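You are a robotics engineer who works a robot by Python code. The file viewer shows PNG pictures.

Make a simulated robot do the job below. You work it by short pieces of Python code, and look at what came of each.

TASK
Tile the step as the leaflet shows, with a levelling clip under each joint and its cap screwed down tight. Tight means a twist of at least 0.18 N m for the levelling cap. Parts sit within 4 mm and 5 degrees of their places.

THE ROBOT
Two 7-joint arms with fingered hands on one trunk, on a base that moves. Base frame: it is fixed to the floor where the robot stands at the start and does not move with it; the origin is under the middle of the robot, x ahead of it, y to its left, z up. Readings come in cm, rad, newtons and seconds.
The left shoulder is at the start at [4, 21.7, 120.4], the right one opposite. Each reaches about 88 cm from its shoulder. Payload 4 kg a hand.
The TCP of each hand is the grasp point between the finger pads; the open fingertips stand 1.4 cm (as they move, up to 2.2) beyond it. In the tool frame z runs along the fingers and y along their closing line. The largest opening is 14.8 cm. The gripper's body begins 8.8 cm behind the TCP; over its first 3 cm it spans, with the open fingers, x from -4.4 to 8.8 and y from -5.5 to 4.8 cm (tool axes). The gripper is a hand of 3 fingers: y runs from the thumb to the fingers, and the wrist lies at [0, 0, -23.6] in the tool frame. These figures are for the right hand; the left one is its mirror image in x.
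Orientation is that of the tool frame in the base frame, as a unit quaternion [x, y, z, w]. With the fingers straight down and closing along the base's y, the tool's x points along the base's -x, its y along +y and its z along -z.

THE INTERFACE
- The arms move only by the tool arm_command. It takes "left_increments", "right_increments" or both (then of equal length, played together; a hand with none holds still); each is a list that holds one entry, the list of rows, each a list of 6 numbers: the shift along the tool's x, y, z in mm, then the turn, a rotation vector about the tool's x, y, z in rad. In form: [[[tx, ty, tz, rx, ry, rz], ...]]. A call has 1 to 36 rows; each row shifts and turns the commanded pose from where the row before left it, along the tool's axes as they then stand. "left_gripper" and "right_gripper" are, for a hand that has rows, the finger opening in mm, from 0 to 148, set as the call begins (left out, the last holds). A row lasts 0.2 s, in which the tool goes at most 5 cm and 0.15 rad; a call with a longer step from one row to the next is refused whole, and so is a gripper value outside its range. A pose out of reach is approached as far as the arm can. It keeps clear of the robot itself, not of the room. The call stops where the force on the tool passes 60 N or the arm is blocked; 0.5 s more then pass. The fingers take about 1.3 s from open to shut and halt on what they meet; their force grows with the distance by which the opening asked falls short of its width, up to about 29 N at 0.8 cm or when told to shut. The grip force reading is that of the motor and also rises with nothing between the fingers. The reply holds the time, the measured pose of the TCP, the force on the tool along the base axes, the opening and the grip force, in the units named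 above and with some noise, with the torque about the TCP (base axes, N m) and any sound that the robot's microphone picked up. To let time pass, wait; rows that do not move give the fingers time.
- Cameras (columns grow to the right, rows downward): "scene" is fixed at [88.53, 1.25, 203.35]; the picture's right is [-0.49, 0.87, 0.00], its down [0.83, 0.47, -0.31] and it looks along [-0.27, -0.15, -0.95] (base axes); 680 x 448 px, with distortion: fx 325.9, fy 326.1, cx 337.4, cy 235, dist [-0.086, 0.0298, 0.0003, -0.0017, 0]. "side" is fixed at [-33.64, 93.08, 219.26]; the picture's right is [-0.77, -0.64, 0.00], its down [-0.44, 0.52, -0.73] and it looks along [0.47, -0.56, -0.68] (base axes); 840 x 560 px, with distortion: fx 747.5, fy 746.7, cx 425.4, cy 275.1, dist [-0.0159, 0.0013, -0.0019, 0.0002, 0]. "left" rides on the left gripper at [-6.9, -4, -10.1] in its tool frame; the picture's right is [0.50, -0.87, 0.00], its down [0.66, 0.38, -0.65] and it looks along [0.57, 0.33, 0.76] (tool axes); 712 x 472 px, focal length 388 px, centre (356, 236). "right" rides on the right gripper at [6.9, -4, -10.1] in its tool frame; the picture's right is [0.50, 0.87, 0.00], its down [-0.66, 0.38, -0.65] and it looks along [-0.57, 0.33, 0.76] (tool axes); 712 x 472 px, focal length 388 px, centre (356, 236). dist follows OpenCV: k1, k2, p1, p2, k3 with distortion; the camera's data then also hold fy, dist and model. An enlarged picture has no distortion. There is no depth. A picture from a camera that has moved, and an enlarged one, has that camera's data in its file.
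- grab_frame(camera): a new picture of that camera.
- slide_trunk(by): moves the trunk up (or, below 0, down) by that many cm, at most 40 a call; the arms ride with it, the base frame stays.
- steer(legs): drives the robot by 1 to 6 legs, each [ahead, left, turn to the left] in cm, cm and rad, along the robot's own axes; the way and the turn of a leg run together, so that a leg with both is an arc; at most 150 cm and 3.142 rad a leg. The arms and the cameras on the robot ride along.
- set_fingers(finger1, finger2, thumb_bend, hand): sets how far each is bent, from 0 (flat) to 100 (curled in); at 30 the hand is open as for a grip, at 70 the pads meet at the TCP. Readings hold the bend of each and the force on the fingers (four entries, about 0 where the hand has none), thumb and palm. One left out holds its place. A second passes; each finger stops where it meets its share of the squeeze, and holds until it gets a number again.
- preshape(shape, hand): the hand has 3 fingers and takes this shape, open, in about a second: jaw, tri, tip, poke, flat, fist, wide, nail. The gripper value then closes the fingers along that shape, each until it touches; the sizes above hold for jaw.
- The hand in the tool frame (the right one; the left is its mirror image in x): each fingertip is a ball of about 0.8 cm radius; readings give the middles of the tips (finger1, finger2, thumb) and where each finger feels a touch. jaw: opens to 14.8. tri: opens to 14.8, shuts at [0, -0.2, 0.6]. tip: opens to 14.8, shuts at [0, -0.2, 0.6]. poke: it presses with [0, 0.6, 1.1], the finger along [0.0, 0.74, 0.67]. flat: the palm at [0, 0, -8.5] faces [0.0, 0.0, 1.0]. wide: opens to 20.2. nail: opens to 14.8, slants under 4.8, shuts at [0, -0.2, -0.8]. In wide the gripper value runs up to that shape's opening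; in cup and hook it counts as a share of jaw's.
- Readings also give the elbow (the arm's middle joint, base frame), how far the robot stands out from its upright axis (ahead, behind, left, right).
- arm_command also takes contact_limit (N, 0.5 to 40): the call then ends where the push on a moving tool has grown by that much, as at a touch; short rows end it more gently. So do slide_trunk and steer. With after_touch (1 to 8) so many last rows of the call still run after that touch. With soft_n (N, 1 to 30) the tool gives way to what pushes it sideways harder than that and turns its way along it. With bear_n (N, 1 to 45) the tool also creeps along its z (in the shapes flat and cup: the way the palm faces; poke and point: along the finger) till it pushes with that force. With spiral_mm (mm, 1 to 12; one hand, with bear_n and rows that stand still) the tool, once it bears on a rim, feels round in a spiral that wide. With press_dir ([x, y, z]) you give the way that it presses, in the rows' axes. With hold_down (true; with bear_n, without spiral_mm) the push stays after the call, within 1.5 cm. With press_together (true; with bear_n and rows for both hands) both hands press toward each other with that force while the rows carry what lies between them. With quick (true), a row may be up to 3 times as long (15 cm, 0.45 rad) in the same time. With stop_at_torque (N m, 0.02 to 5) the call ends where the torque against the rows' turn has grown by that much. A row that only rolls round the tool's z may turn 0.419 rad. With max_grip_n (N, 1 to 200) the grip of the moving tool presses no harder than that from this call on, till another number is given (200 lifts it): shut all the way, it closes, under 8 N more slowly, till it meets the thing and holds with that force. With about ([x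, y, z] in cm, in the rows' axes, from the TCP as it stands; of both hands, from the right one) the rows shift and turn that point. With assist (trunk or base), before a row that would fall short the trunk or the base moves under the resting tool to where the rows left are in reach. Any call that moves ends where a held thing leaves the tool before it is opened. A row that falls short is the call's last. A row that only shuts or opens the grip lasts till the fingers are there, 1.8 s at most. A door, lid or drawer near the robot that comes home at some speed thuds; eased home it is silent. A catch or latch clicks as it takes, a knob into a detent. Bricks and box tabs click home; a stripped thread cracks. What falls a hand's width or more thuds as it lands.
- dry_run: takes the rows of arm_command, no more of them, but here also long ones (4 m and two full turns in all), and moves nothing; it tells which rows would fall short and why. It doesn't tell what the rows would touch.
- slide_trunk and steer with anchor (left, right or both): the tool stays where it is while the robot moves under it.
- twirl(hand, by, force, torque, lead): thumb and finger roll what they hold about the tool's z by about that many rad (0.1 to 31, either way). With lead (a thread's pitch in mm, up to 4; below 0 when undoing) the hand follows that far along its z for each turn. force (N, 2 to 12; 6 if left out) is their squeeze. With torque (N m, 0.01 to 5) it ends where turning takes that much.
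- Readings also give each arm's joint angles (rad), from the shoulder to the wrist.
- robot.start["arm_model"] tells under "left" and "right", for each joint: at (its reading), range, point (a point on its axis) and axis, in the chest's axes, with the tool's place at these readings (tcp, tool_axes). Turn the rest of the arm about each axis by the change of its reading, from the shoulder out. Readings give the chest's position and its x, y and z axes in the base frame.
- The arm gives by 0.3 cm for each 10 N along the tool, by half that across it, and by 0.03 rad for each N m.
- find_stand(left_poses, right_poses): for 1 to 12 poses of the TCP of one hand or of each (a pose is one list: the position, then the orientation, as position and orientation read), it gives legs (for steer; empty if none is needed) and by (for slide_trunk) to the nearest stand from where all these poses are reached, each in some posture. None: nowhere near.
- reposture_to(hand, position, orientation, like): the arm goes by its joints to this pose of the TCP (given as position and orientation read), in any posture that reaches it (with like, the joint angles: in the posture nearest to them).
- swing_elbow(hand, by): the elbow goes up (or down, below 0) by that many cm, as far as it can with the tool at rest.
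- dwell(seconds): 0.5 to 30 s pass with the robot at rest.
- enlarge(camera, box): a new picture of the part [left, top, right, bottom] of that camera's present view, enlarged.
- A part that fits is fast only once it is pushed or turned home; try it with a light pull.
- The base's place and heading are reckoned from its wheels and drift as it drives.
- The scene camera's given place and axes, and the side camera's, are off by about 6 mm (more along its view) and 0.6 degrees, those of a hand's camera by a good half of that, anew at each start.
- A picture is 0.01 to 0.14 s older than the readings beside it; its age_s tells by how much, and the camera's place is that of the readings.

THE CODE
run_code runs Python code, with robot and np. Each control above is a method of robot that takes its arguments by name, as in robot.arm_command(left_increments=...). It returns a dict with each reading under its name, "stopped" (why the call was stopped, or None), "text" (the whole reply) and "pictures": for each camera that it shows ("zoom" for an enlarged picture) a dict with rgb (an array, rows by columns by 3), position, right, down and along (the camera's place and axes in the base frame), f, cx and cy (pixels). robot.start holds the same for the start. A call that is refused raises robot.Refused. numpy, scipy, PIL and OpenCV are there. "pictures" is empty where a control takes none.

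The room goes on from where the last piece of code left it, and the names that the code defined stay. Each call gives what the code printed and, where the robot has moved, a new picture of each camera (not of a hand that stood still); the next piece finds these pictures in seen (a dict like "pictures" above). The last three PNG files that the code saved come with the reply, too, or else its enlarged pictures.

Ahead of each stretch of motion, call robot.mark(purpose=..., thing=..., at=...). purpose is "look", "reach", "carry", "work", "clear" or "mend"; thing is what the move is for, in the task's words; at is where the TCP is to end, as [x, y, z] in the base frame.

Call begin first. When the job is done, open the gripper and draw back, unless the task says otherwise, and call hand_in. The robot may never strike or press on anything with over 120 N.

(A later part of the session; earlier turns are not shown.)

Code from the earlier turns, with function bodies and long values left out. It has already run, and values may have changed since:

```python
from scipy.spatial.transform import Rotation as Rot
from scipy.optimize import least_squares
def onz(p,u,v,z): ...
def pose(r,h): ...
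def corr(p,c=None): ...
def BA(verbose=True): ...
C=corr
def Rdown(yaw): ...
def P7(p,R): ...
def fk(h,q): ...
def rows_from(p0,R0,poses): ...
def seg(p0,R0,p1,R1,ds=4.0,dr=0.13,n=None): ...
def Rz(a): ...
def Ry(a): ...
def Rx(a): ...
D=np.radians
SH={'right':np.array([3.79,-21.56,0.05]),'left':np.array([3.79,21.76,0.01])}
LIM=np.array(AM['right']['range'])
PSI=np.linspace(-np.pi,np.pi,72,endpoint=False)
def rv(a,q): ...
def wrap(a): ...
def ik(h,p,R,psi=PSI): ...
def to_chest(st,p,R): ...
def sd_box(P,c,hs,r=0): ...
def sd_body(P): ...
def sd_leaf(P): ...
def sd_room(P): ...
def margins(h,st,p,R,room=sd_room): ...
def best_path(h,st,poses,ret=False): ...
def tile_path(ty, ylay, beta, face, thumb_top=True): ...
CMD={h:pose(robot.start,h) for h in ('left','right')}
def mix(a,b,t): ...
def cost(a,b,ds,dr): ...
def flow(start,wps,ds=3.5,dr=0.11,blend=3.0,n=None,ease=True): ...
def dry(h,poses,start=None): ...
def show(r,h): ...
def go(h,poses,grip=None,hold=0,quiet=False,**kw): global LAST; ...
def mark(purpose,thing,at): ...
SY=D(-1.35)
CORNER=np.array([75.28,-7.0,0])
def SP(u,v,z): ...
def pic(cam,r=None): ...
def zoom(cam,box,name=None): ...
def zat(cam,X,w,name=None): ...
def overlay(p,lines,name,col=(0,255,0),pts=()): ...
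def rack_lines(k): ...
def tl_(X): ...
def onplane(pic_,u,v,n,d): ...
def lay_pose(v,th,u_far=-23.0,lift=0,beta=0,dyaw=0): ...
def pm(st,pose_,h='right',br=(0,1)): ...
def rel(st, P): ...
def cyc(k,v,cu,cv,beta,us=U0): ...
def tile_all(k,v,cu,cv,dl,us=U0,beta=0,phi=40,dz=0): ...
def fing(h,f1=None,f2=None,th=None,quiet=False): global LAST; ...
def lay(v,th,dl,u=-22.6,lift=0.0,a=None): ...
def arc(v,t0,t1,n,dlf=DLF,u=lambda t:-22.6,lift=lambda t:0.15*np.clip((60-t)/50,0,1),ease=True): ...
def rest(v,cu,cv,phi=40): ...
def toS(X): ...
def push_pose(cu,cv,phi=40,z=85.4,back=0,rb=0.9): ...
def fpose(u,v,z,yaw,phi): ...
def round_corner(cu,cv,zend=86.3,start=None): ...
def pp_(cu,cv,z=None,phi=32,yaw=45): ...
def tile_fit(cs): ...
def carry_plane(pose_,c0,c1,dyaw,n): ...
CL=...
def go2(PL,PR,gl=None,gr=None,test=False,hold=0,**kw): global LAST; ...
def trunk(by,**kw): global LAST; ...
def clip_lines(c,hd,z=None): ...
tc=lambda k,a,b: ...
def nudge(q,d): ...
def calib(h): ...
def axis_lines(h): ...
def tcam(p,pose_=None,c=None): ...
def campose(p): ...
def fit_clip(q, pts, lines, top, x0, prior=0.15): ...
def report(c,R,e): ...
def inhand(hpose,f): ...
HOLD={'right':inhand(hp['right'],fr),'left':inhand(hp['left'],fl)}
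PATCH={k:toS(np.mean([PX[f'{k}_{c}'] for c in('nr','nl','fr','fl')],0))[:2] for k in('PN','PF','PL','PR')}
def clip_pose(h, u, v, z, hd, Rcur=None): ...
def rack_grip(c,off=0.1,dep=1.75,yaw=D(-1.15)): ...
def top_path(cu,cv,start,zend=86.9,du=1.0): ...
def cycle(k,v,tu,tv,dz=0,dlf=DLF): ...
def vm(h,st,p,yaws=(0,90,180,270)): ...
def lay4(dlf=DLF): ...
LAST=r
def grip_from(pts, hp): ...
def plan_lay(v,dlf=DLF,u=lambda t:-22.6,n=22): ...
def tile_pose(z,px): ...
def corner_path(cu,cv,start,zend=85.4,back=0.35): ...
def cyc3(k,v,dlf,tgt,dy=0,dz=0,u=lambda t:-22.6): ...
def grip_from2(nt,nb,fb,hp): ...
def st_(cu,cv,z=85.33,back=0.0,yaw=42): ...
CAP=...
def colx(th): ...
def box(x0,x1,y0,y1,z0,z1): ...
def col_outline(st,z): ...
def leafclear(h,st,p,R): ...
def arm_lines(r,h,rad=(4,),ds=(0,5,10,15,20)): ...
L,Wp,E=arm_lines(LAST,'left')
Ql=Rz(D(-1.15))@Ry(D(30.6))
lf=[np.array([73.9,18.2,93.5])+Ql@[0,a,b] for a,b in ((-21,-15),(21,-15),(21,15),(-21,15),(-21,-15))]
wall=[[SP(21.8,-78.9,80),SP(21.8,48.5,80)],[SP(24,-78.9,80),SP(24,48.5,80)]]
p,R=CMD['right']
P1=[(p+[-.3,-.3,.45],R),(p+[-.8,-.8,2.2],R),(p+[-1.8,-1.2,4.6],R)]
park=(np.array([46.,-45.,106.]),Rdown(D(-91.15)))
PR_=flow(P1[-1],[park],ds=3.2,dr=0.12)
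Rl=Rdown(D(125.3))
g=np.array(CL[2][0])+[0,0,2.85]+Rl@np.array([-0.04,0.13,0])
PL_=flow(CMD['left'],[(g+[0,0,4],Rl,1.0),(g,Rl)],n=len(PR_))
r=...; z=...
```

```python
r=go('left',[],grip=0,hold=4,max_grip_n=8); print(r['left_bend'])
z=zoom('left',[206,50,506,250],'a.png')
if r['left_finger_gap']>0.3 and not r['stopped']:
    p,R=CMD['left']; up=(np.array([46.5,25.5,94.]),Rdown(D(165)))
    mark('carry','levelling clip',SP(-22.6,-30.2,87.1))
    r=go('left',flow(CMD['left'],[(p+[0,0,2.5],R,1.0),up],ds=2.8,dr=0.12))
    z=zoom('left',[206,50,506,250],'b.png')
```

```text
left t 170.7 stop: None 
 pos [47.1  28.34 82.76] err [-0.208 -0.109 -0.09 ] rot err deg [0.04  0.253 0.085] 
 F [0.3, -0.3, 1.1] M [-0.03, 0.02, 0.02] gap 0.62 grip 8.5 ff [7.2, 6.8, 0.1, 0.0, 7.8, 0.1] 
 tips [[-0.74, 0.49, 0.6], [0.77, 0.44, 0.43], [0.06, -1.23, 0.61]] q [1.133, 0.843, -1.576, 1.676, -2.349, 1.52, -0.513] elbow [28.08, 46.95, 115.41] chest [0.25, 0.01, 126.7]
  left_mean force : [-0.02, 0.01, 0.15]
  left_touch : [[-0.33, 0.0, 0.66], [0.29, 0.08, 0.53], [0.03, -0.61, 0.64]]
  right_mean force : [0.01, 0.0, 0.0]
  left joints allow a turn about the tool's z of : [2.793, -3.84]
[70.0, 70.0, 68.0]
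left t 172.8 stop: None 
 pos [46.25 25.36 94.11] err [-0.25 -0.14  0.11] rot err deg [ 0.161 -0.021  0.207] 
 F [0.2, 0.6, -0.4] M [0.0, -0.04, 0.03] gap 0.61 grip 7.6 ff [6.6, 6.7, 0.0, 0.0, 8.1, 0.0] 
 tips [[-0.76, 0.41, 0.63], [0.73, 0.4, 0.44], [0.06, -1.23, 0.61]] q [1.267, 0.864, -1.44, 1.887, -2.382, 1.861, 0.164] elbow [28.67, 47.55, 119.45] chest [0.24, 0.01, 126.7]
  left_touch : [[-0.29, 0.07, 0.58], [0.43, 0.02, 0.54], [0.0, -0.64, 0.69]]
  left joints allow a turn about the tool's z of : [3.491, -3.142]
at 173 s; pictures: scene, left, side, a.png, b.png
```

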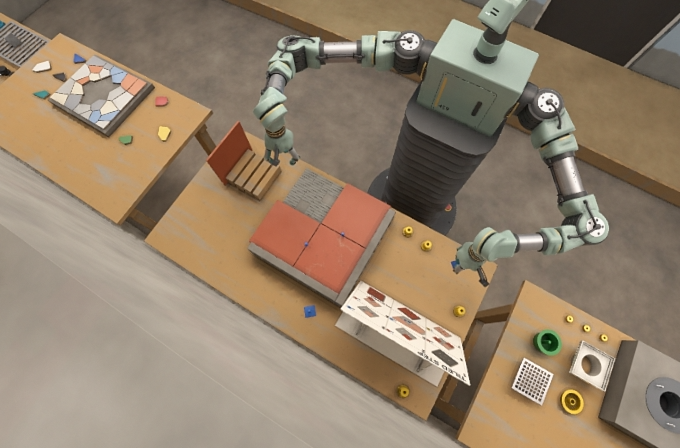

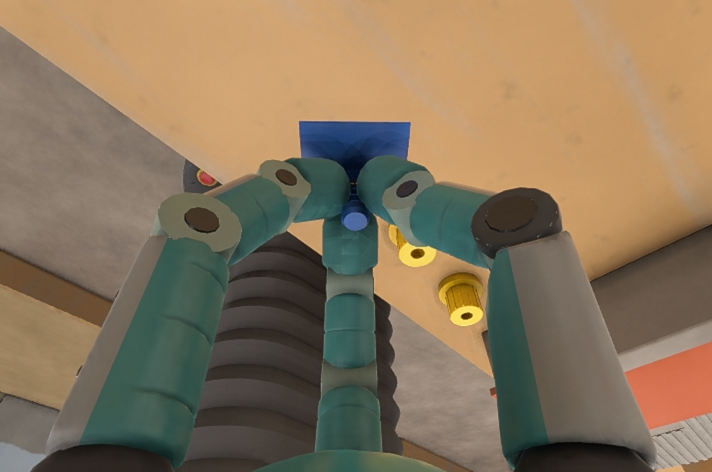

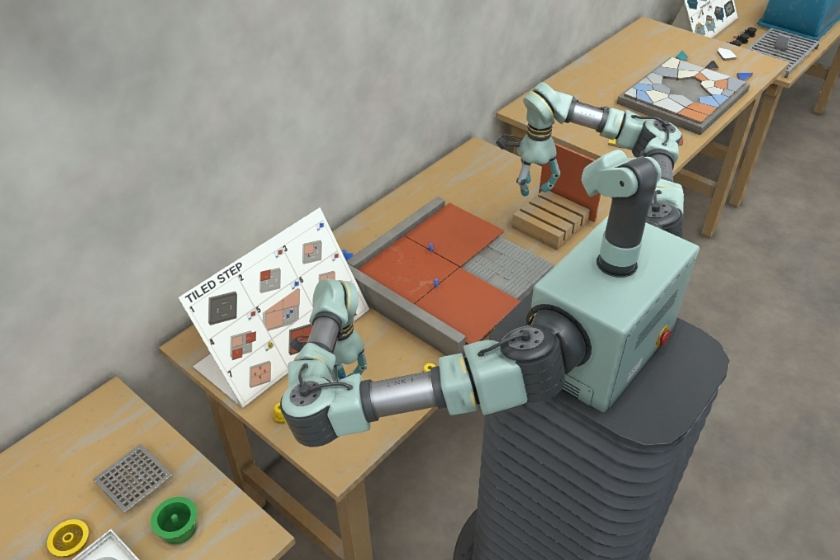

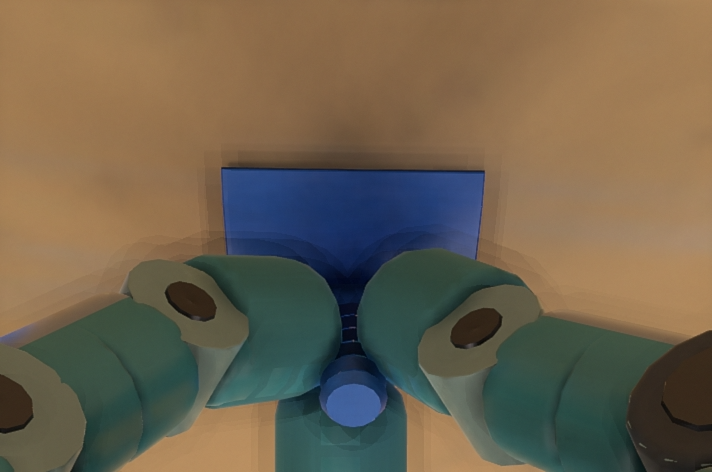

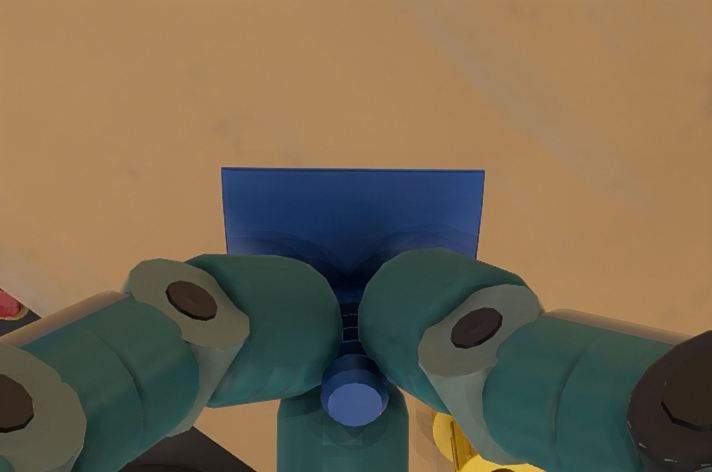

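```python
hp=CMD['left']; q=tcam(z,hp)
R0=Rz(D(165-30)); c0=hp[0]-[0,0,2.8]
f=fit_clip(q,{'b':(222,169),'a':(484,171.5)},[('b','c',227,252),('a','d',478,258)],(355,404),(c0,R0)); report(*f)
HOLD['left']=inhand(hp,f); print(HOLD['left'])
TRUE0=dict(CORNER=CORNER.copy(),SY=SY)
CMD0={h:CMD[h] for h in CMD}; st0=LAST['robot x, y, heading']; print(st0)
mark('carry','levelling clip',SP(-22.6,-30.2,87.1))
r=robot.steer(legs=[[2.0,20.1,D(-80)]]); LAST=r
print(r['text'])
```

```text
foot centre [46.78  25.406 91.29 ] heading 134.3 tilt [ 0.397 -0.687] top [46.802 25.369 94.409] res 2.1
(array([ 0.018, -0.295,  2.71 ]), array([[-0.51 ,  0.86 ,  0.01 ],
       [ 0.86 ,  0.51 , -0.01 ],
       [-0.013,  0.003, -1.   ]]))
[-0.08, 0.1, -0.002]
t: 176.6
left_position: [47.33, -27.45, 94.01]
left_orientation: [0.035, 0.999, 0.001, -0.001]
left_wrist_force: [-0.3, 0.2, 0.5]
left_moment: [-0.01, -0.01, 0.01]
left_finger_gap: 0.58
left_grip_force: 7.6
left_shape: jaw
left_bend: [70.0, 70.0, 68.0]
left_finger forces: [6.3, 5.9, 0.0, 0.1, 8.2, 0.0]
left_fingertips: [[-0.76, 0.41, 0.63], [0.73, 0.4, 0.44], [0.06, -1.23, 0.61]]
left_touch: [[-0.41, 0.05, 0.62], [0.39, -0.05, 0.51], [0.05, -0.72, 0.63]]
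left_joint angles: [1.269, 0.862, -1.442, 1.885, -2.381, 1.862, 0.161]
left_elbow: [65.74, -6.26, 119.29]
right_position: [-21.48, -40.72, 106.06]
right_orientation: [0.764, -0.645, 0.004, -0.002]
right_wrist_force: [0.5, 0.1, 0.9]
right_moment: [-0.02, -0.01, -0.02]
right_finger_gap: 4.39
right_grip_force: 0.0
right_shape: jaw
right_bend: [58.0, 59.0, 58.0]
right_finger forces: [0.1, 0.0, 0.0, 0.0, 0.0, 0.0]
right_fingertips: [[2.68, 1.51, 0.62], [-2.59, 1.56, 0.66], [-0.04, -3.02, 0.55]]
right_joint angles: [1.354, 1.187, -1.175, 1.676, -2.407, 2.203, -1.859]
right_elbow: [-35.97, -17.0, 124.37]
trunk travel left (down, up): [-43.7, 6.8]
robot x, y, heading: [13.47, 13.26, -1.377]
stands out: [55.7, 27.6, 54.4, 61.5]
chest position: [13.52, 12.78, 126.72]
chest axes: [[0.191, -0.9816, -0.0023], [0.9816, 0.191, 0.0002], [0.0002, -0.0023, 1.0]]
at 177 s; pictures: scene, right, left, side
```

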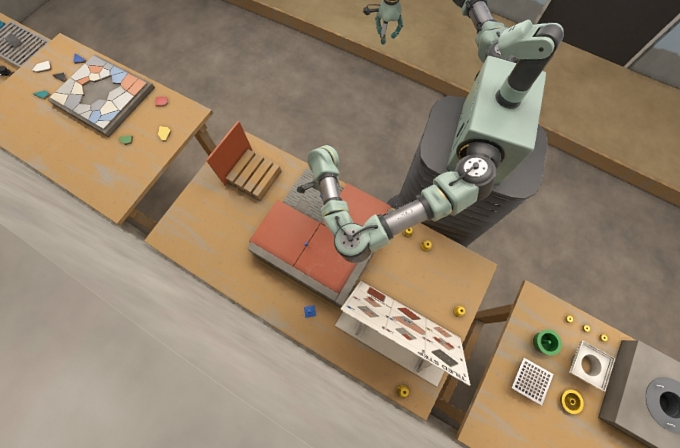

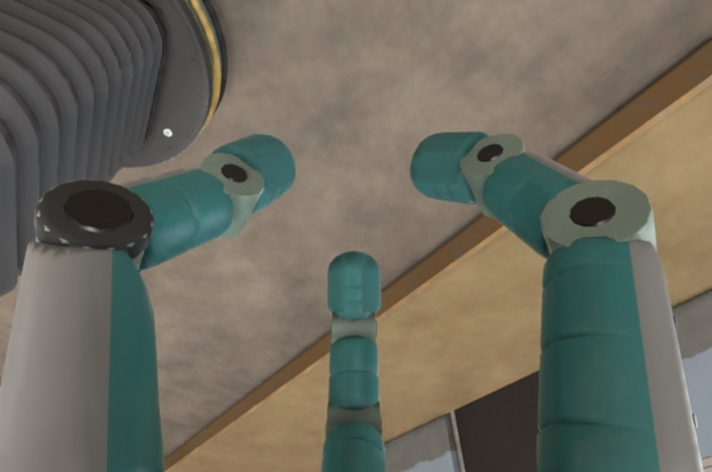

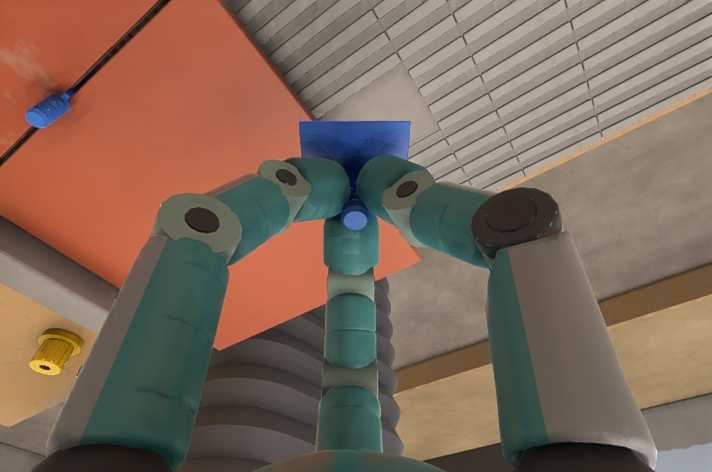

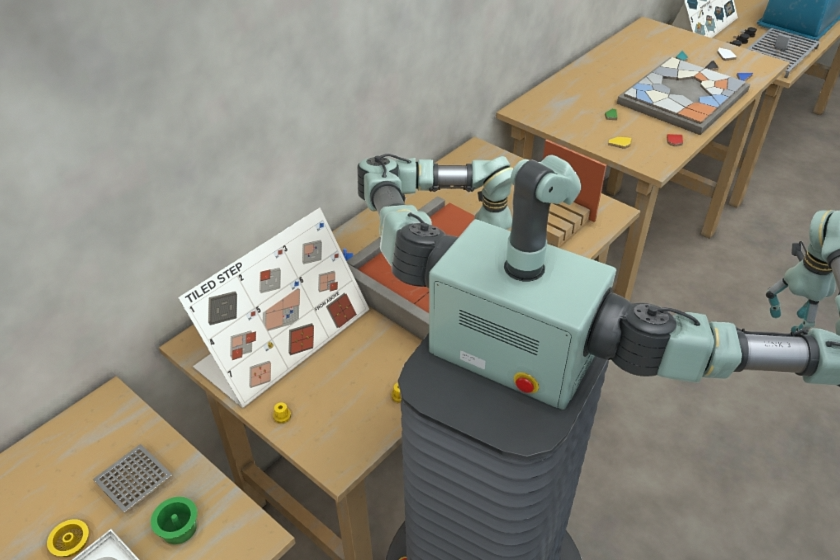

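```python
def sync(st_old,st_new):
    Q=Rz(st_new[2]-st_old[2])
    for h in CMD:
        p,R=CMD[h]; pn=Q@(p-[st_old[0],st_old[1],0])+[st_new[0],st_new[1],0]; CMD[h]=(pn,Q@R)
        pm,Rm_=pose(LAST,h); print(h,'pred-meas',(pn-pm).round(2),np.degrees(Rot.from_matrix(CMD[h][1]@Rm_.T).as_rotvec()).round(2))
sync(st0,LAST['robot x, y, heading'])
def patch_lines(k,z=84.3):
    u,v=PATCH[k]; a,b=(2.17,4.9) if k in('PN','PF') else (4.9,2.17)
    return [SP(u+i*a,v+j*b,z) for i,j in((-1,-1),(1,-1),(1,1),(-1,1),(-1,-1))]
def sq(u0,u1,v0,v1,z=85.17): return [SP(u0,v0,z),SP(u1,v0,z),SP(u1,v1,z),SP(u0,v1,z),SP(u0,v0,z)]
def model_lines():
    return [sq(-19.95,-.1,-19.85,0),sq(-40.1,-20.25,-19.85,0),sq(-19.95,-.1,-40,-20.15),patch_lines('PN'),patch_lines('PR'),[SP(-20.1,-10.15,85),SP(-20.1,-10.15,87.3)],[SP(-9.9,-19.9,85),SP(-9.9,-19.9,87.3)]]
pl=pic('left'); overlay(pl,model_lines(),'a.png')
z1=zoom('left',[0,0,270,179]); overlay(z1,model_lines(),'b.png')
z2=zoom('left',[200,40,560,279]); overlay(z2,model_lines(),'c.png')
```

```text
left pred-meas [ 0.12 -0.04 -0.01] [-0.12 -0.11  0.23]
right pred-meas [-0.32  0.01 -0.06] [0.12 0.5  0.41]
at 177 s; pictures: a.png, b.png, c.png
```

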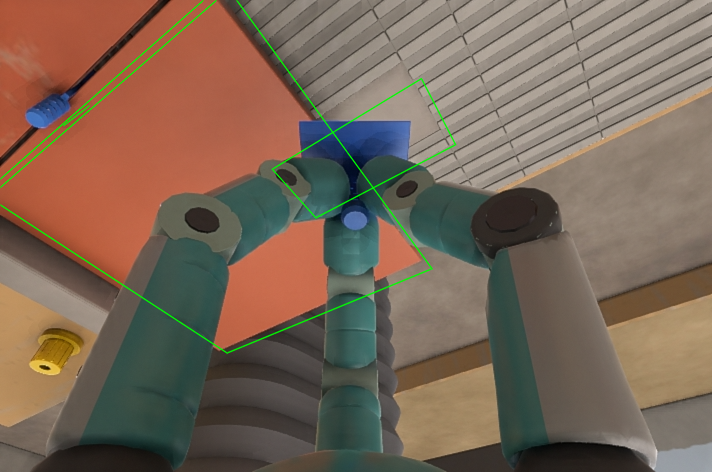

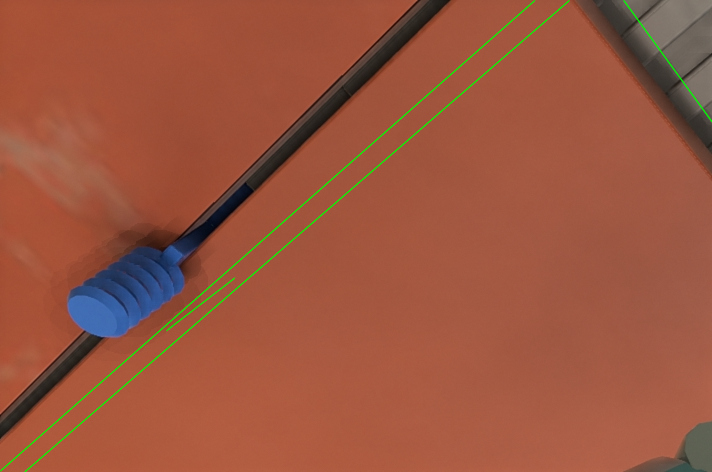

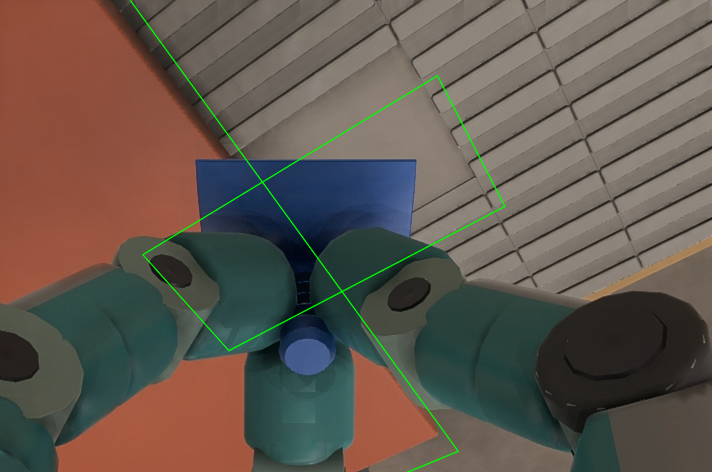

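```python
TRUE=dict(CORNER=np.array([75.28,-7.0,0.]),SY=TRUE0['SY'])
print(TRUE0)
REG=np.zeros(3)
def Wt(X,reg=None):   # true frame -> robot's reported frame
    g=REG if reg is None else reg; c=TRUE0['CORNER']; return (np.array(X,float)-c)@Rz(g[2]).T+c+[g[0],g[1],0]
def setreg(g):
    global REG,CORNER,SY
    REG=np.array(g,float); CORNER=Wt(TRUE0['CORNER']); SY=TRUE0['SY']+REG[2]
_corr=corr
def C(p,c=None):
    q=_corr(p,c)
    if p['cam'] in('scene','side'):
        Q=Rz(REG[2]); q['position']=Wt(q['position'])
        for k in('right','down','along'): q[k]=Q@q[k]
    return q
def fitreg(obs):
    # obs: (pic,px,py,z,u or None,v or None)
    P=[onz(tcam(p,CMD[p['cam']]),x,y,zz) for p,x,y,zz,u,v in obs]
    def f(g):
        c=Wt(TRUE0['CORNER'],g); Q=Rz(TRUE0['SY']+g[2]); r=[]
        for X,(p,x,y,zz,u,v) in zip(P,obs):
            s=Q.T@(X-c)
            if u is not None: r.append(s[0]-u)
            if v is not None: r.append(s[1]-v)
        return np.array(r)
    s=least_squares(f,REG); print('reg',s.x[:2].round(2),np.degrees(s.x[2]).round(2),'res',s.fun.round(2)); return s.x
g=fitreg([(z1,96,312,87.3,-20.1,-10.15),(z1,455,0,85.17,-20.27,None),(z1,255,189,85.17,-20.27,None),(z1,0,440,85.17,-20.27,None),
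 (z1,568,0,85.17,None,-19.8),(z1,712,181,85.17,None,-19.8),(z2,438,437,85.17,-40.12,-19.8),(pl,219,350,85.17,-40.12,None),(z2,402,47,84.2,-30.4+2.17,-25.0),(z2,473,175,84.2,-30.4-2.17,-25.0)])
setreg(g)
overlay(pl,model_lines(),'a.png'); overlay(z2,model_lines(),'b.png')
def truestand():
    s=LAST['robot x, y, heading']; c=TRUE0['CORNER']; X=Rz(-REG[2])@(np.array([s[0],s[1],0])-c-[REG[0],REG[1],0])+c; return X[0],X[1],s[2]-REG[2]
ts=truestand(); print(ts[:2],np.degrees(ts[2]))
z=zoom('scene',[330,60,630,260]); overlay(z,[Wt(col_outline(ts,h)) for h in (114.7,80)]+arm_lines(LAST,'left',ds=(0,))[0],'c.png')
```

```text
{'CORNER': array([75.28, -7.  ,  0.  ]), 'SY': np.float64(-0.02356194490192345)}
reg [0.55 1.35] 1.42 res [ 0.01  0.02 -0.01  0.04  0.01  0.06  0.03 -0.08  0.    0.02 -0.11 -0.07  0.12 -0.04]
(np.float64(13.402180446407293), np.float64(13.446825831465855)) -80.31223432989657
at 177 s; pictures: a.png, b.png, c.png
```

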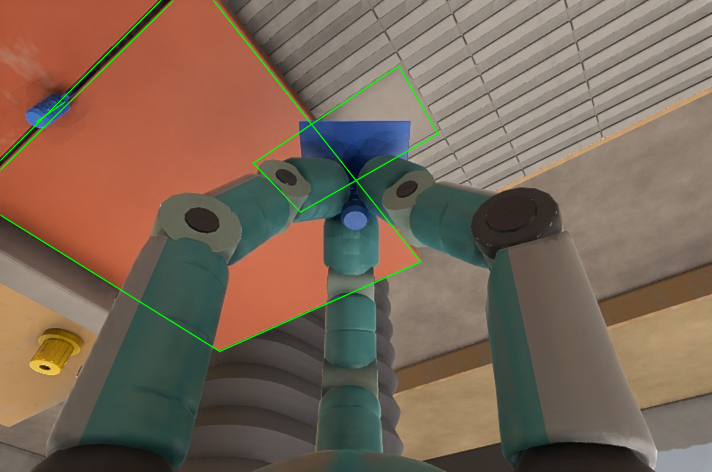

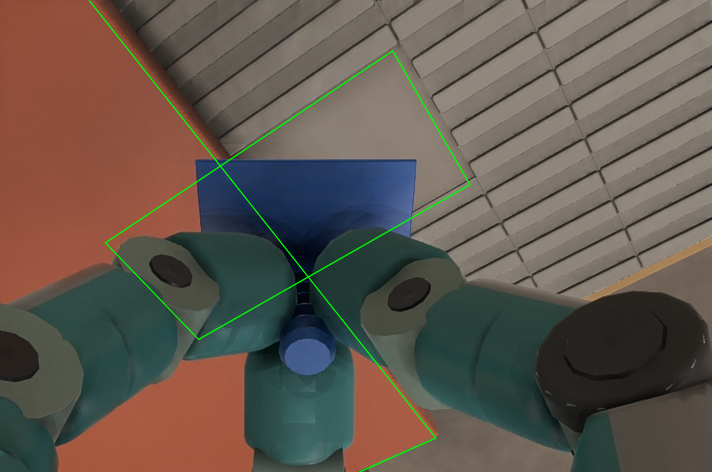

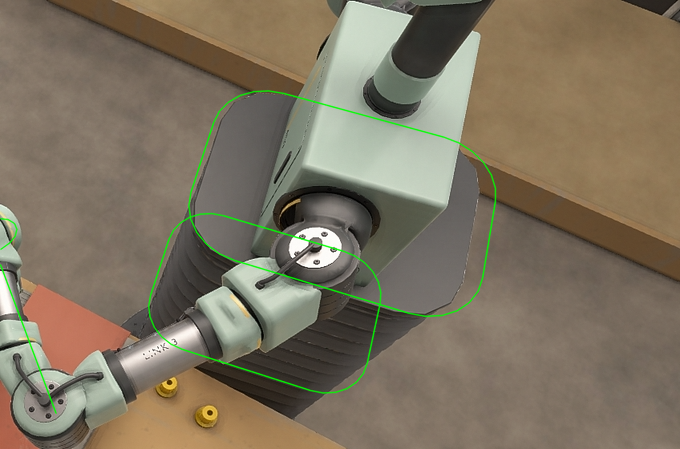

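```python
hv=clip_pose('left',-22.65,-30.2,85.0,90); print(hv[0],np.degrees(np.arctan2(hv[1][1,1],hv[1][0,1])))
P=flow(CMD['left'],[(hv[0]+[0,0,2.0],hv[1],1.5),hv],ds=2.6,dr=0.12)
print(len(P),dry('left',P))
mark('carry','levelling clip',hv[0]-[0,0,0.8]); r=go('left',P,hold=1)
z=zoom('left',[206,50,506,250],'a.png'); 
hp=CMD['left']; z2=zoom('left',[156,0,556,265]); overlay(z2,model_lines(),'b.png')
```

```text
[ 53.084 -35.615  87.71 ] 120.73786584387963
7 every row is in reach
left t 178.4 stop: None 
 pos [ 52.87 -35.58  87.82] err [-0.214  0.035  0.11 ] rot err deg [ 0.141 -0.08  -0.358] 
 F [0.0, -0.3, -0.2] M [0.04, 0.0, 0.02] gap 0.59 grip 8.2 ff [6.7, 5.6, 0.0, 0.0, 8.5, 0.0] 
 tips [[-0.76, 0.41, 0.63], [0.73, 0.4, 0.44], [0.06, -1.23, 0.61]] q [1.155, 0.716, -1.346, 1.368, -2.407, 1.756, 0.429] elbow [62.27, -9.16, 115.23] chest [13.49, 12.79, 126.72]
  left_touch : [[-0.34, 0.02, 0.58], [0.39, -0.03, 0.64], [-0.04, -0.59, 0.62]]
  left joints allow a turn about the tool's z of : [3.665, -2.793]
at 178 s; pictures: scene, left, side, a.png, b.png
```

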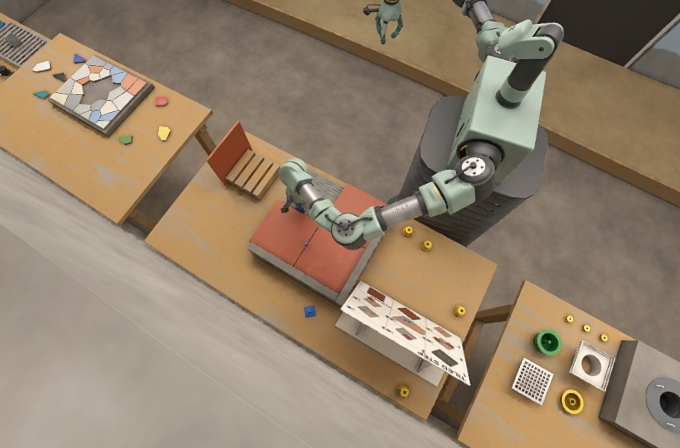

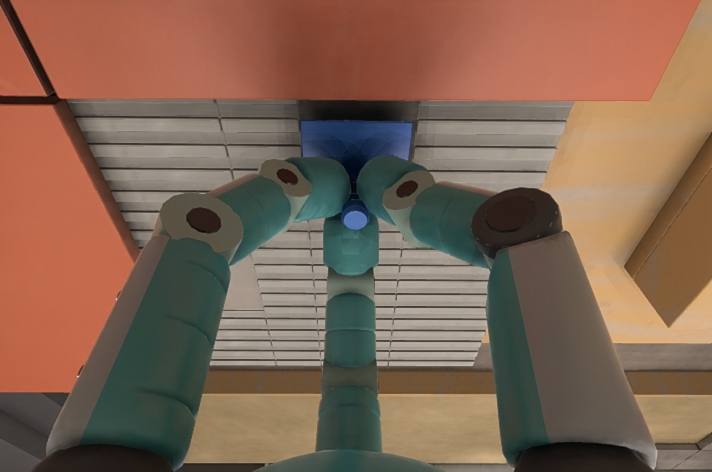

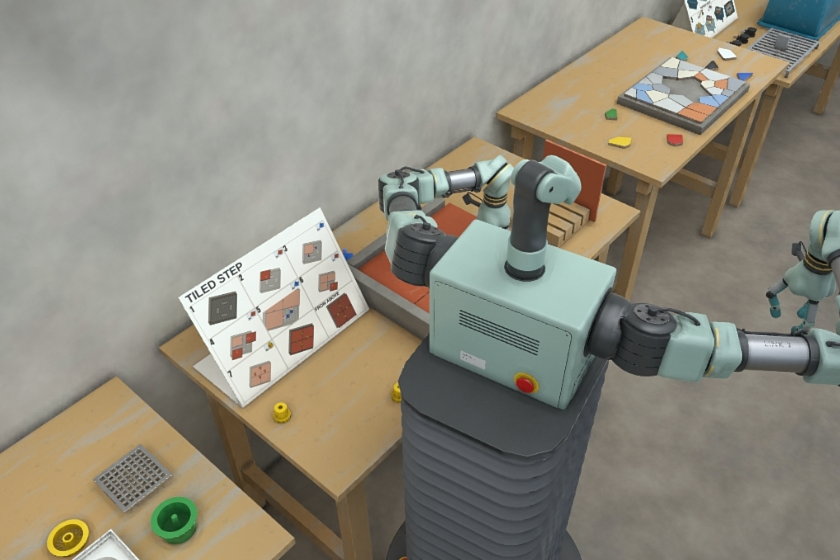

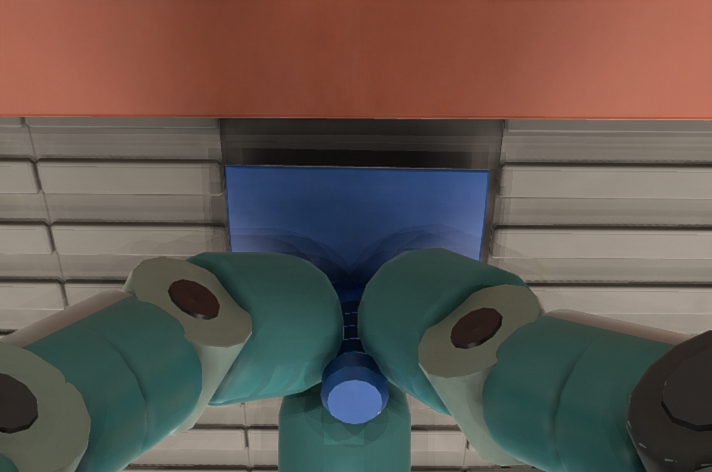

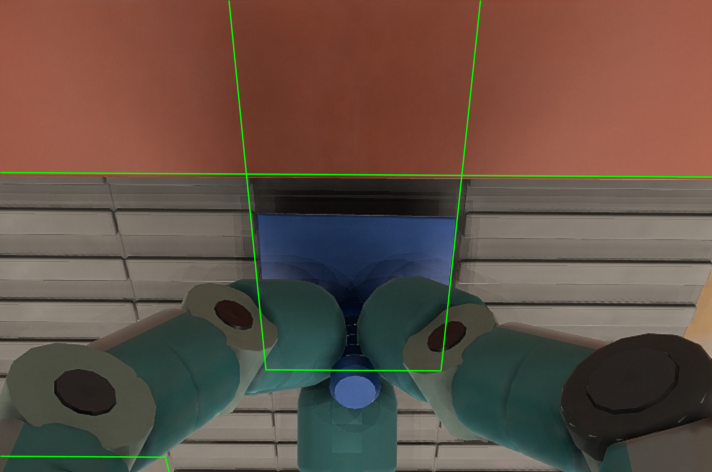

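```python
hp=CMD['left']; q=tcam(z,hp)
c0=hp[0]+hp[1]@HOLD['left'][0]; R0=hp[1]@HOLD['left'][1]
f=fit_clip(q,{'b':(226,166),'a':(489,170.5)},[('b','c',231,250),('a','d',481,258)],(355,401),(c0,R0)); report(*f)
HOLD['left']=inhand(hp,f); print('foot',toS(f[0]),'heading',np.degrees(np.arctan2(f[1][1,0],f[1][0,0])-SY))
print('patch sides',[toS(onz(q,u,v,84.36)).round(2) for u,v in ((219,120),(221,160),(226,228),(505,121),(501,165),(495,228))])
print('tile edge',[toS(onz(q,u,v,85.17)).round(2) for u,v in ((0,116),(356,117.5),(712,119))])
pl=pic('left'); q2=tcam(pl,hp); print('tile 3 corners',[toS(onz(q2,u,v,85.17)).round(2) for u,v in ((57,98),(650,100))])
```

```text
foot centre [ 53.242 -35.934  84.987] heading 90.0 tilt [0.116 0.236] top [ 53.249 -35.921  88.107] res 1.3
foot [-22.627 -30.256  84.987] heading 89.90074394849297
patch sides [array([-20.21, -28.15,  84.36]), array([-20.84, -28.13,  84.36]), array([-22.02, -28.12,  84.36]), array([-20.17, -32.49,  84.36]), array([-20.87, -32.51,  84.36]), array([-21.96, -32.54,  84.36])]
tile edge [array([-19.87, -25.17,  85.17]), array([-19.82, -30.22,  85.17]), array([-19.77, -35.29,  85.17])]
tile 3 corners [array([-19.9 , -20.23,  85.17]), array([-19.69, -40.1 ,  85.17])]
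at 178 s; pictures: none, as the robot has not moved
```

```python
eu=Rz(SY)@np.array([1.,0,0]); ev=Rz(SY)@np.array([0,1.,0])
t=clip_pose('left',-22.55,-30.32,84.1,90.3)
mark('carry','levelling clip',t[0])
P=[(t[0]+[0,0,dz],t[1]) for dz in (0.55,0.3,0.12,0.0)]
r=go('left',P,contact_limit=2); za=zoom('left',[206,50,506,250],'a.png')
zt=CMD['left'][0][2]; print('z',zt, t[0][2])
```

```text
left t 179.6 stop: None 
 pos [ 53.07 -35.64  87.01] err [-0.089  0.04   0.187] rot err deg [ 0.141 -0.08  -0.396] 
 F [-0.3, -0.4, 1.1] M [0.02, 0.0, 0.01] gap 0.59 grip 8.3 ff [7.4, 5.8, 0.0, 0.0, 8.6, 0.0] 
 tips [[-0.76, 0.41, 0.63], [0.73, 0.4, 0.44], [0.06, -1.23, 0.61]] q [1.143, 0.707, -1.344, 1.347, -2.409, 1.74, 0.433] elbow [61.74, -9.28, 115.23] chest [13.48, 12.8, 126.72]
  left_touch : [[-0.4, 0.06, 0.71], [0.43, -0.04, 0.47], [0.07, -0.7, 0.58]]
  left joints allow a turn about the tool's z of : [3.665, -2.793]
z 86.8229455843792 86.8229455843792
at 180 s; pictures: scene, left, side, a.png
```

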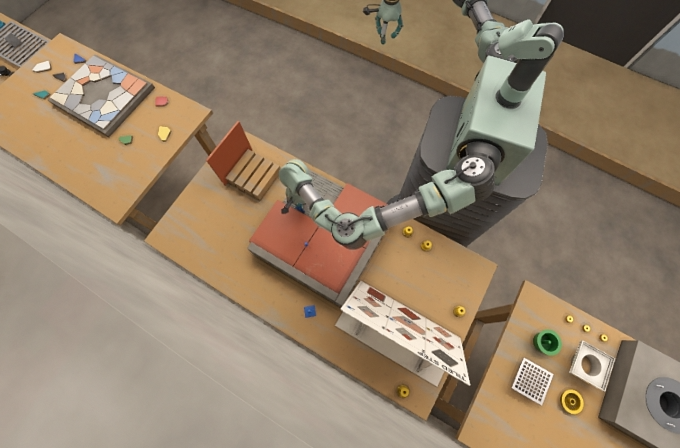

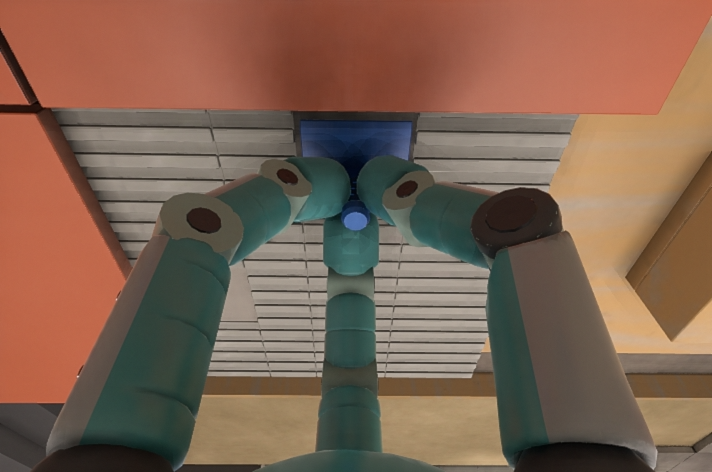

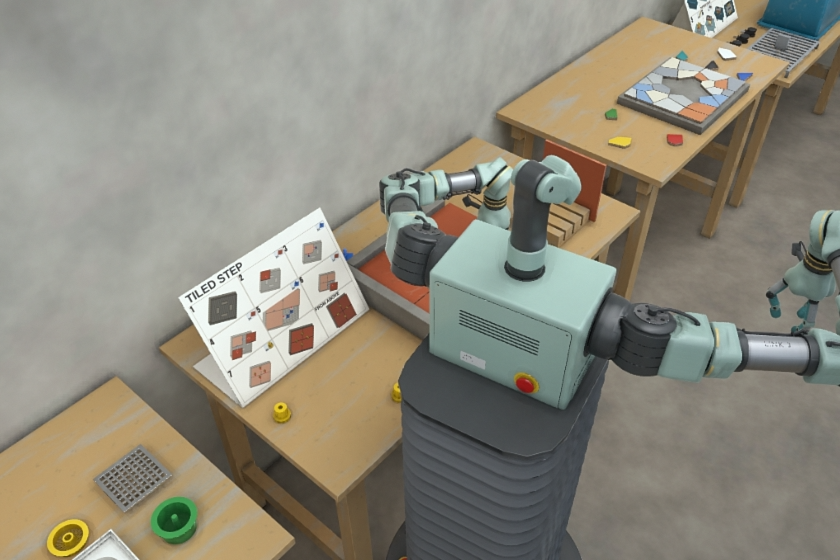

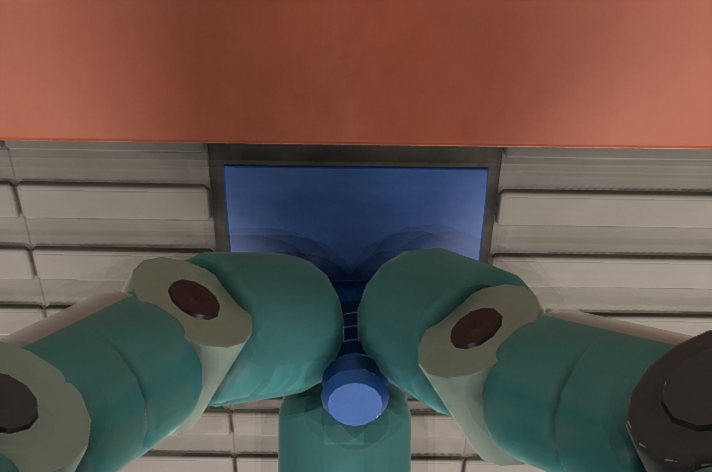

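```python
p,R=CMD['left']; p=p+[0,0,0.12]
mark('work','levelling clip',p+eu*2.9)
r=go('left',[(p,R)],grip=12,hold=1,quiet=True); print(r['left_finger_gap'],r['left_fingertips'])
P=[(p+eu*d,R) for d in (0.3,0.75,1.2,1.65,2.05,2.4,2.65,2.85)]
r=go('left',P,contact_limit=2.2); z=zoom('left',[206,50,506,250],'a.png')
print(toS(CMD['left'][0]),toS(p))
```

```text
1.04 [[-1.13, 0.59, 0.59], [1.07, 0.62, 0.61], [0.1, -1.51, 0.67]]
left t 182.7 stop: None 
 pos [ 55.88 -35.62  86.98] err [-0.129  0.056  0.037] rot err deg [ 0.11   0.031 -0.396] 
 F [0.5, 0.3, -0.6] M [0.0, 0.0, 0.0] gap 1.16 grip 0.1 ff [0.0, 0.0, 0.0, 0.0, 0.0, 0.0] 
 tips [[-1.17, 0.68, 0.59], [1.19, 0.62, 0.57], [0.06, -1.39, 0.62]] q [1.148, 0.73, -1.34, 1.286, -2.381, 1.719, 0.36] elbow [62.34, -8.57, 115.75] chest [13.5, 12.79, 126.72]
  left joints allow a turn about the tool's z of : [3.491, -2.793]
[-19.86  -30.002  86.943] [-22.71  -30.002  86.943]
at 183 s; pictures: scene, left, side, a.png
```

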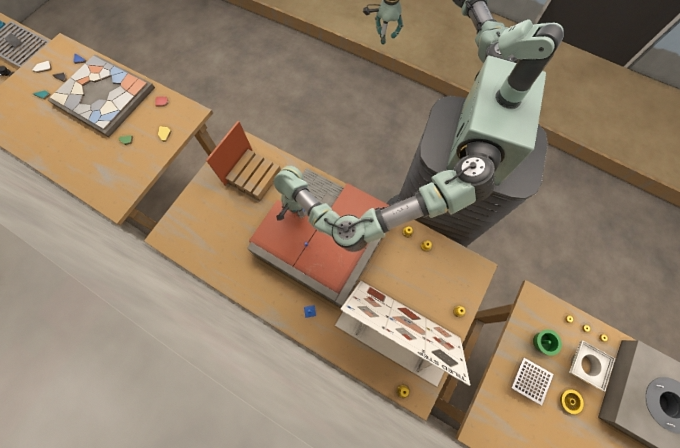

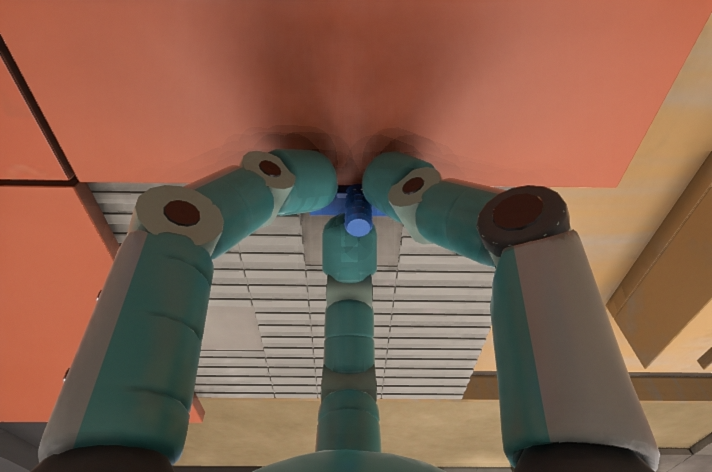

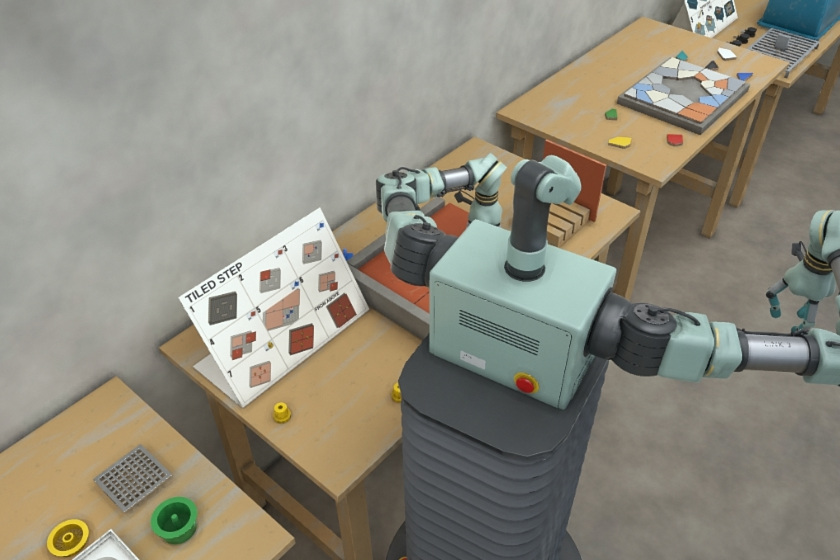

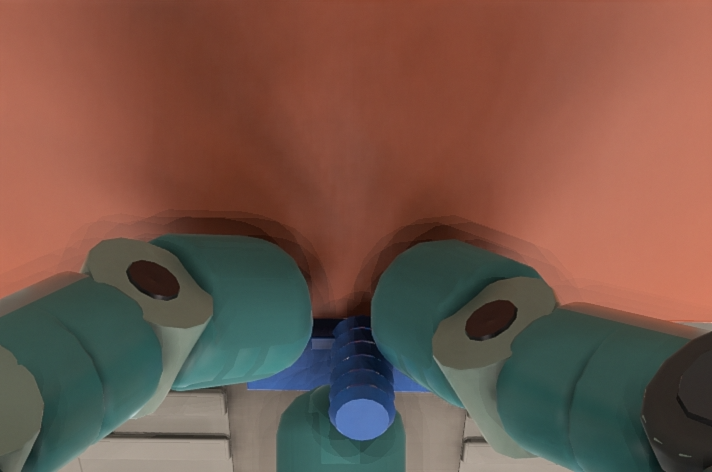

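```python
hp=CMD['left']; q=tcam(z,hp)
print('top',toS(onz(q,362,418,87.3)),'web top',[toS(onz(q,u,v,85.53)).round(2) for u,v in ((318,338),(318,350))],'edge',[toS(onz(q,u,v,85.17)).round(2) for u,v in ((318,318),(700,321))])
print('foot rear',[toS(onz(q,u,v,84.3)).round(2) for u,v in ((250,390),(415,392))])
zz=zoom('left',[296,160,416,240],'a.png')
```

```text
top [-20.036 -30.413  87.3  ] web top [array([-19.92, -29.74,  85.53]), array([-20.14, -29.74,  85.53])] edge [array([-19.79, -29.73,  85.17]), array([-19.72, -35.73,  85.17])]
foot rear [array([-21.92, -28.48,  84.3 ]), array([-21.91, -31.43,  84.3 ])]
at 183 s; pictures: a.png
```

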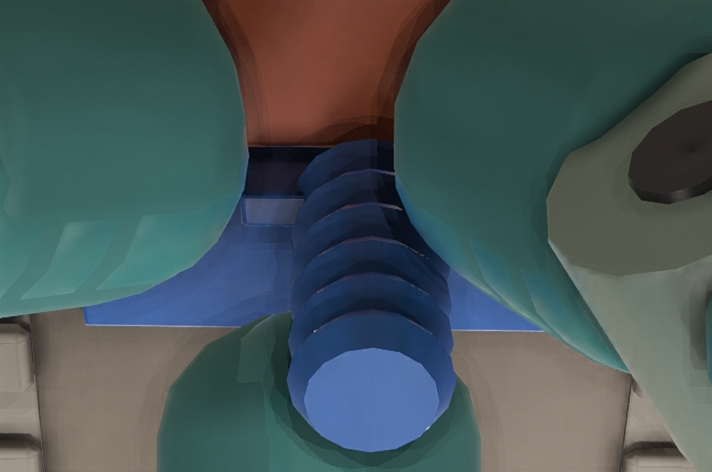

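```python
def Wi(X):   # reported -> true
    c=TRUE0['CORNER']; return (np.array(X,float)-c-[REG[0],REG[1],0])@Rz(REG[2])+c
def stand(zc=None):
    c=LAST['chest position']; return (c[0],c[1],LAST['robot x, y, heading'][2],c[2] if zc is None else zc)
def fkw(h,q,st=None):
    st=st or stand(); p,R,pts,ax=fk(h,q); Q=Rz(st[2]); o=np.array([st[0],st[1],st[3]])
    return Q@p+o,Q@R,pts@Q.T+o
def lclear(S,E,Wp,T):
    t=np.linspace(0,1,15)[:,None]
    return [round(float(sd_leaf(Wi(A+(B-A)*t)).min()),1) for A,B in ((S,E),(E,Wp),(Wp,T))]
def options(h,p,R,st,qn):
    pc,Rc=to_chest(st,p,R); q,E,Wc=ik(h,pc,Rc); Q=Rz(st[2]); o=np.array([st[0],st[1],st[3]]); out=[]
    for i in range(len(PSI)):
        b=np.abs(q[:,i]-qn).sum(1).argmin(); qq=q[b,i]; jm=np.minimum(qq-LIM[:,0],LIM[:,1]-qq).min()
        out.append((np.degrees(PSI[i]),qq,Q@E[i]+o,jm,lclear(Q@SH[h]+o,Q@E[i]+o,Q@Wc+o,p)))
    return out
q0=np.array(LAST['left_joint angles']); print(fkw('left',q0)[0],pose(LAST,'left')[0]); print(fkw('left',q0)[2][3],LAST['left_elbow'])
c4=Wt(CL[4][0]); R4=Rdown(D(158.7)+REG[2]); print(c4)
for dz in (2.85,11):
    print('dz',dz)
    for a,qq,E,jm,lc in options('left',c4+[0,0,dz],R4,stand(),q0)[::3]:
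        if jm>0: print(round(a),qq.round(2),E.round(0),round(jm,2),lc)
```

```text
[ 56.05  -35.524  87.147] [ 55.88 -35.62  86.98]
[ 62.564  -8.76  115.42 ] [62.34, -8.57, 115.75]
[ 85.985 -12.023  80.   ]
dz 2.85
-135 [ 1.52  0.62  2.44  0.96  0.76  1.03 -0.65] [ 63. -10. 123.] 0.12 [25.7, 10.6, 11.4]
-120 [ 1.43  0.55  2.25  0.96  0.98  1.18 -0.77] [ 62. -11. 121.] 0.31 [25.9, 10.7, 11.4]
-105 [ 1.33  0.49  2.06  0.96  1.16  1.35 -0.85] [ 60. -12. 118.] 0.5 [25.9, 10.7, 11.4]
-90 [ 1.22  0.45  1.87  0.96  1.31  1.52 -0.9 ] [ 59. -12. 115.] 0.69 [25.4, 10.6, 11.4]
-75 [ 1.11  0.43  1.68  0.96  1.46  1.69 -0.93] [ 59. -11. 112.] 0.83 [24.3, 10.5, 11.4]
-60 [ 0.99  0.43  1.49  0.96  1.6   1.85 -0.93] [ 58. -10. 109.] 0.83 [22.8, 10.1, 11.4]
-45 [ 0.88  0.44  1.3   0.96  1.76  1.99 -0.92] [ 58.  -8. 107.] 0.85 [20.9, 9.7, 11.4]
-30 [ 0.77  0.48  1.1   0.96  1.93  2.11 -0.87] [ 59.  -5. 105.] 0.75 [19.0, 8.9, 11.4]
-15 [ 0.67  0.54  0.91  0.96  2.12  2.19 -0.79] [ 60.  -2. 104.] 0.68 [17.3, 7.9, 11.4]
0 [ 0.58  0.61  0.72  0.96  2.36  2.21 -0.67] [ 61.   0. 104.] 0.51 [16.0, 6.8, 11.4]
15 [ 0.5   0.7   0.53  0.96  2.62  2.19 -0.51] [ 63.   3. 104.] 0.24 [14.9, 5.7, 11.4]
60 [ 0.41  1.   -0.12  0.96 -2.77  1.85  0.  ] [ 68.   9. 109.] 0.09 [13.3, 3.7, 11.4]
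75 [ 0.46  1.1  -0.41  0.96 -2.48  1.69  0.14] [ 69.   9. 112.] 0.38 [13.4, 3.7, 11.4]
90 [ 0.6   1.18 -0.78  0.96 -2.2   1.52  0.25] [ 70.   9. 115.] 0.66 [14.0, 4.3, 11.4]
105 [ 0.86  1.24 -1.26  0.96 -1.92  1.35  0.32] [ 71.   8. 118.] 0.92 [15.4, 5.2, 11.4]
120 [ 1.18  1.24 -1.81  0.96 -1.62  1.18  0.36] [ 71.   7. 121.] 0.76 [17.3, 6.2, 11.4]
135 [ 1.45  1.19 -2.3   0.96 -1.31  1.03  0.34] [ 71.   5. 123.] 0.26 [19.3, 7.3, 11.4]
dz 11
-180 [-1.14  2.28 -0.33  1.13 -0.22  0.83 -0.1 ] [ 68.  -3. 134.] 0.01 [30.3, 14.0, 11.4]
-150 [ 1.84  0.65  2.46  1.13  0.47  0.96 -0.56] [ 64.  -9. 132.] 0.11 [31.4, 14.1, 11.4]
-135 [ 1.73  0.56  2.28  1.13  0.72  1.11 -0.73] [ 62. -12. 130.] 0.28 [31.4, 14.1, 11.4]
-120 [ 1.62  0.49  2.11  1.13  0.91  1.28 -0.87] [ 61. -13. 127.] 0.46 [31.0, 14.1, 11.4]
-105 [ 1.49  0.44  1.93  1.13  1.06  1.48 -0.97] [ 59. -14. 123.] 0.63 [30.3, 14.0, 11.4]
-90 [ 1.37  0.41  1.75  1.13  1.19  1.68 -1.05] [ 59. -14. 120.] 0.81 [29.2, 13.9, 11.4]
-75 [ 1.23  0.4   1.57  1.13  1.3   1.89 -1.11] [ 58. -14. 116.] 0.8 [27.6, 13.6, 11.4]
-60 [ 1.1   0.41  1.39  1.13  1.4   2.1  -1.15] [ 58. -12. 113.] 0.77 [25.3, 13.1, 11.4]
-45 [ 0.97  0.44  1.21  1.13  1.51  2.3  -1.17] [ 59. -10. 110.] 0.57 [22.7, 12.3, 11.4]
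-30 [ 0.85  0.49  1.04  1.13  1.63  2.48 -1.18] [ 59.  -7. 107.] 0.38 [20.0, 11.2, 11.4]
-15 [ 0.74  0.56  0.86  1.13  1.78  2.62 -1.13] [ 61.  -3. 106.] 0.24 [17.6, 10.0, 11.4]
0 [ 0.63  0.65  0.69  1.13  2.01  2.68 -1.01] [ 62.  -0. 106.] 0.19 [15.9, 8.8, 11.4]
15 [ 0.54  0.75  0.52  1.13  2.34  2.62 -0.79] [ 64.   3. 106.] 0.24 [14.6, 7.6, 11.4]
30 [ 0.47  0.86  0.34  1.13  2.72  2.48 -0.52] [ 66.   6. 107.] 0.14 [13.7, 6.9, 11.4]
60 [ 0.42  1.1  -0.08  1.13 -2.83  2.1  -0.04] [ 69.  10. 113.] 0.03 [13.4, 7.7, 11.4]
75 [ 0.49  1.22 -0.38  1.13 -2.51  1.89  0.13] [ 71.  11. 116.] 0.35 [14.3, 8.9, 11.4]
90 [ 0.72  1.32 -0.84  1.13 -2.21  1.68  0.27] [ 71.  11. 120.] 0.65 [16.3, 10.1, 11.4]
105 [ 1.23  1.37 -1.56  1.13 -1.92  1.48  0.35] [ 72.  11. 123.] 0.94 [19.1, 11.3, 11.4]
120 [ 1.74  1.32 -2.29  1.13 -1.63  1.28  0.39] [ 72.   9. 127.] 0.27 [22.1, 12.3, 11.4]
165 [-1.1   2.16 -0.14  1.13 -0.61  0.86  0.12] [ 69.   1. 133.] 0.05 [29.2, 13.9, 11.4]
at 183 s; pictures: none, as the robot has not moved
```

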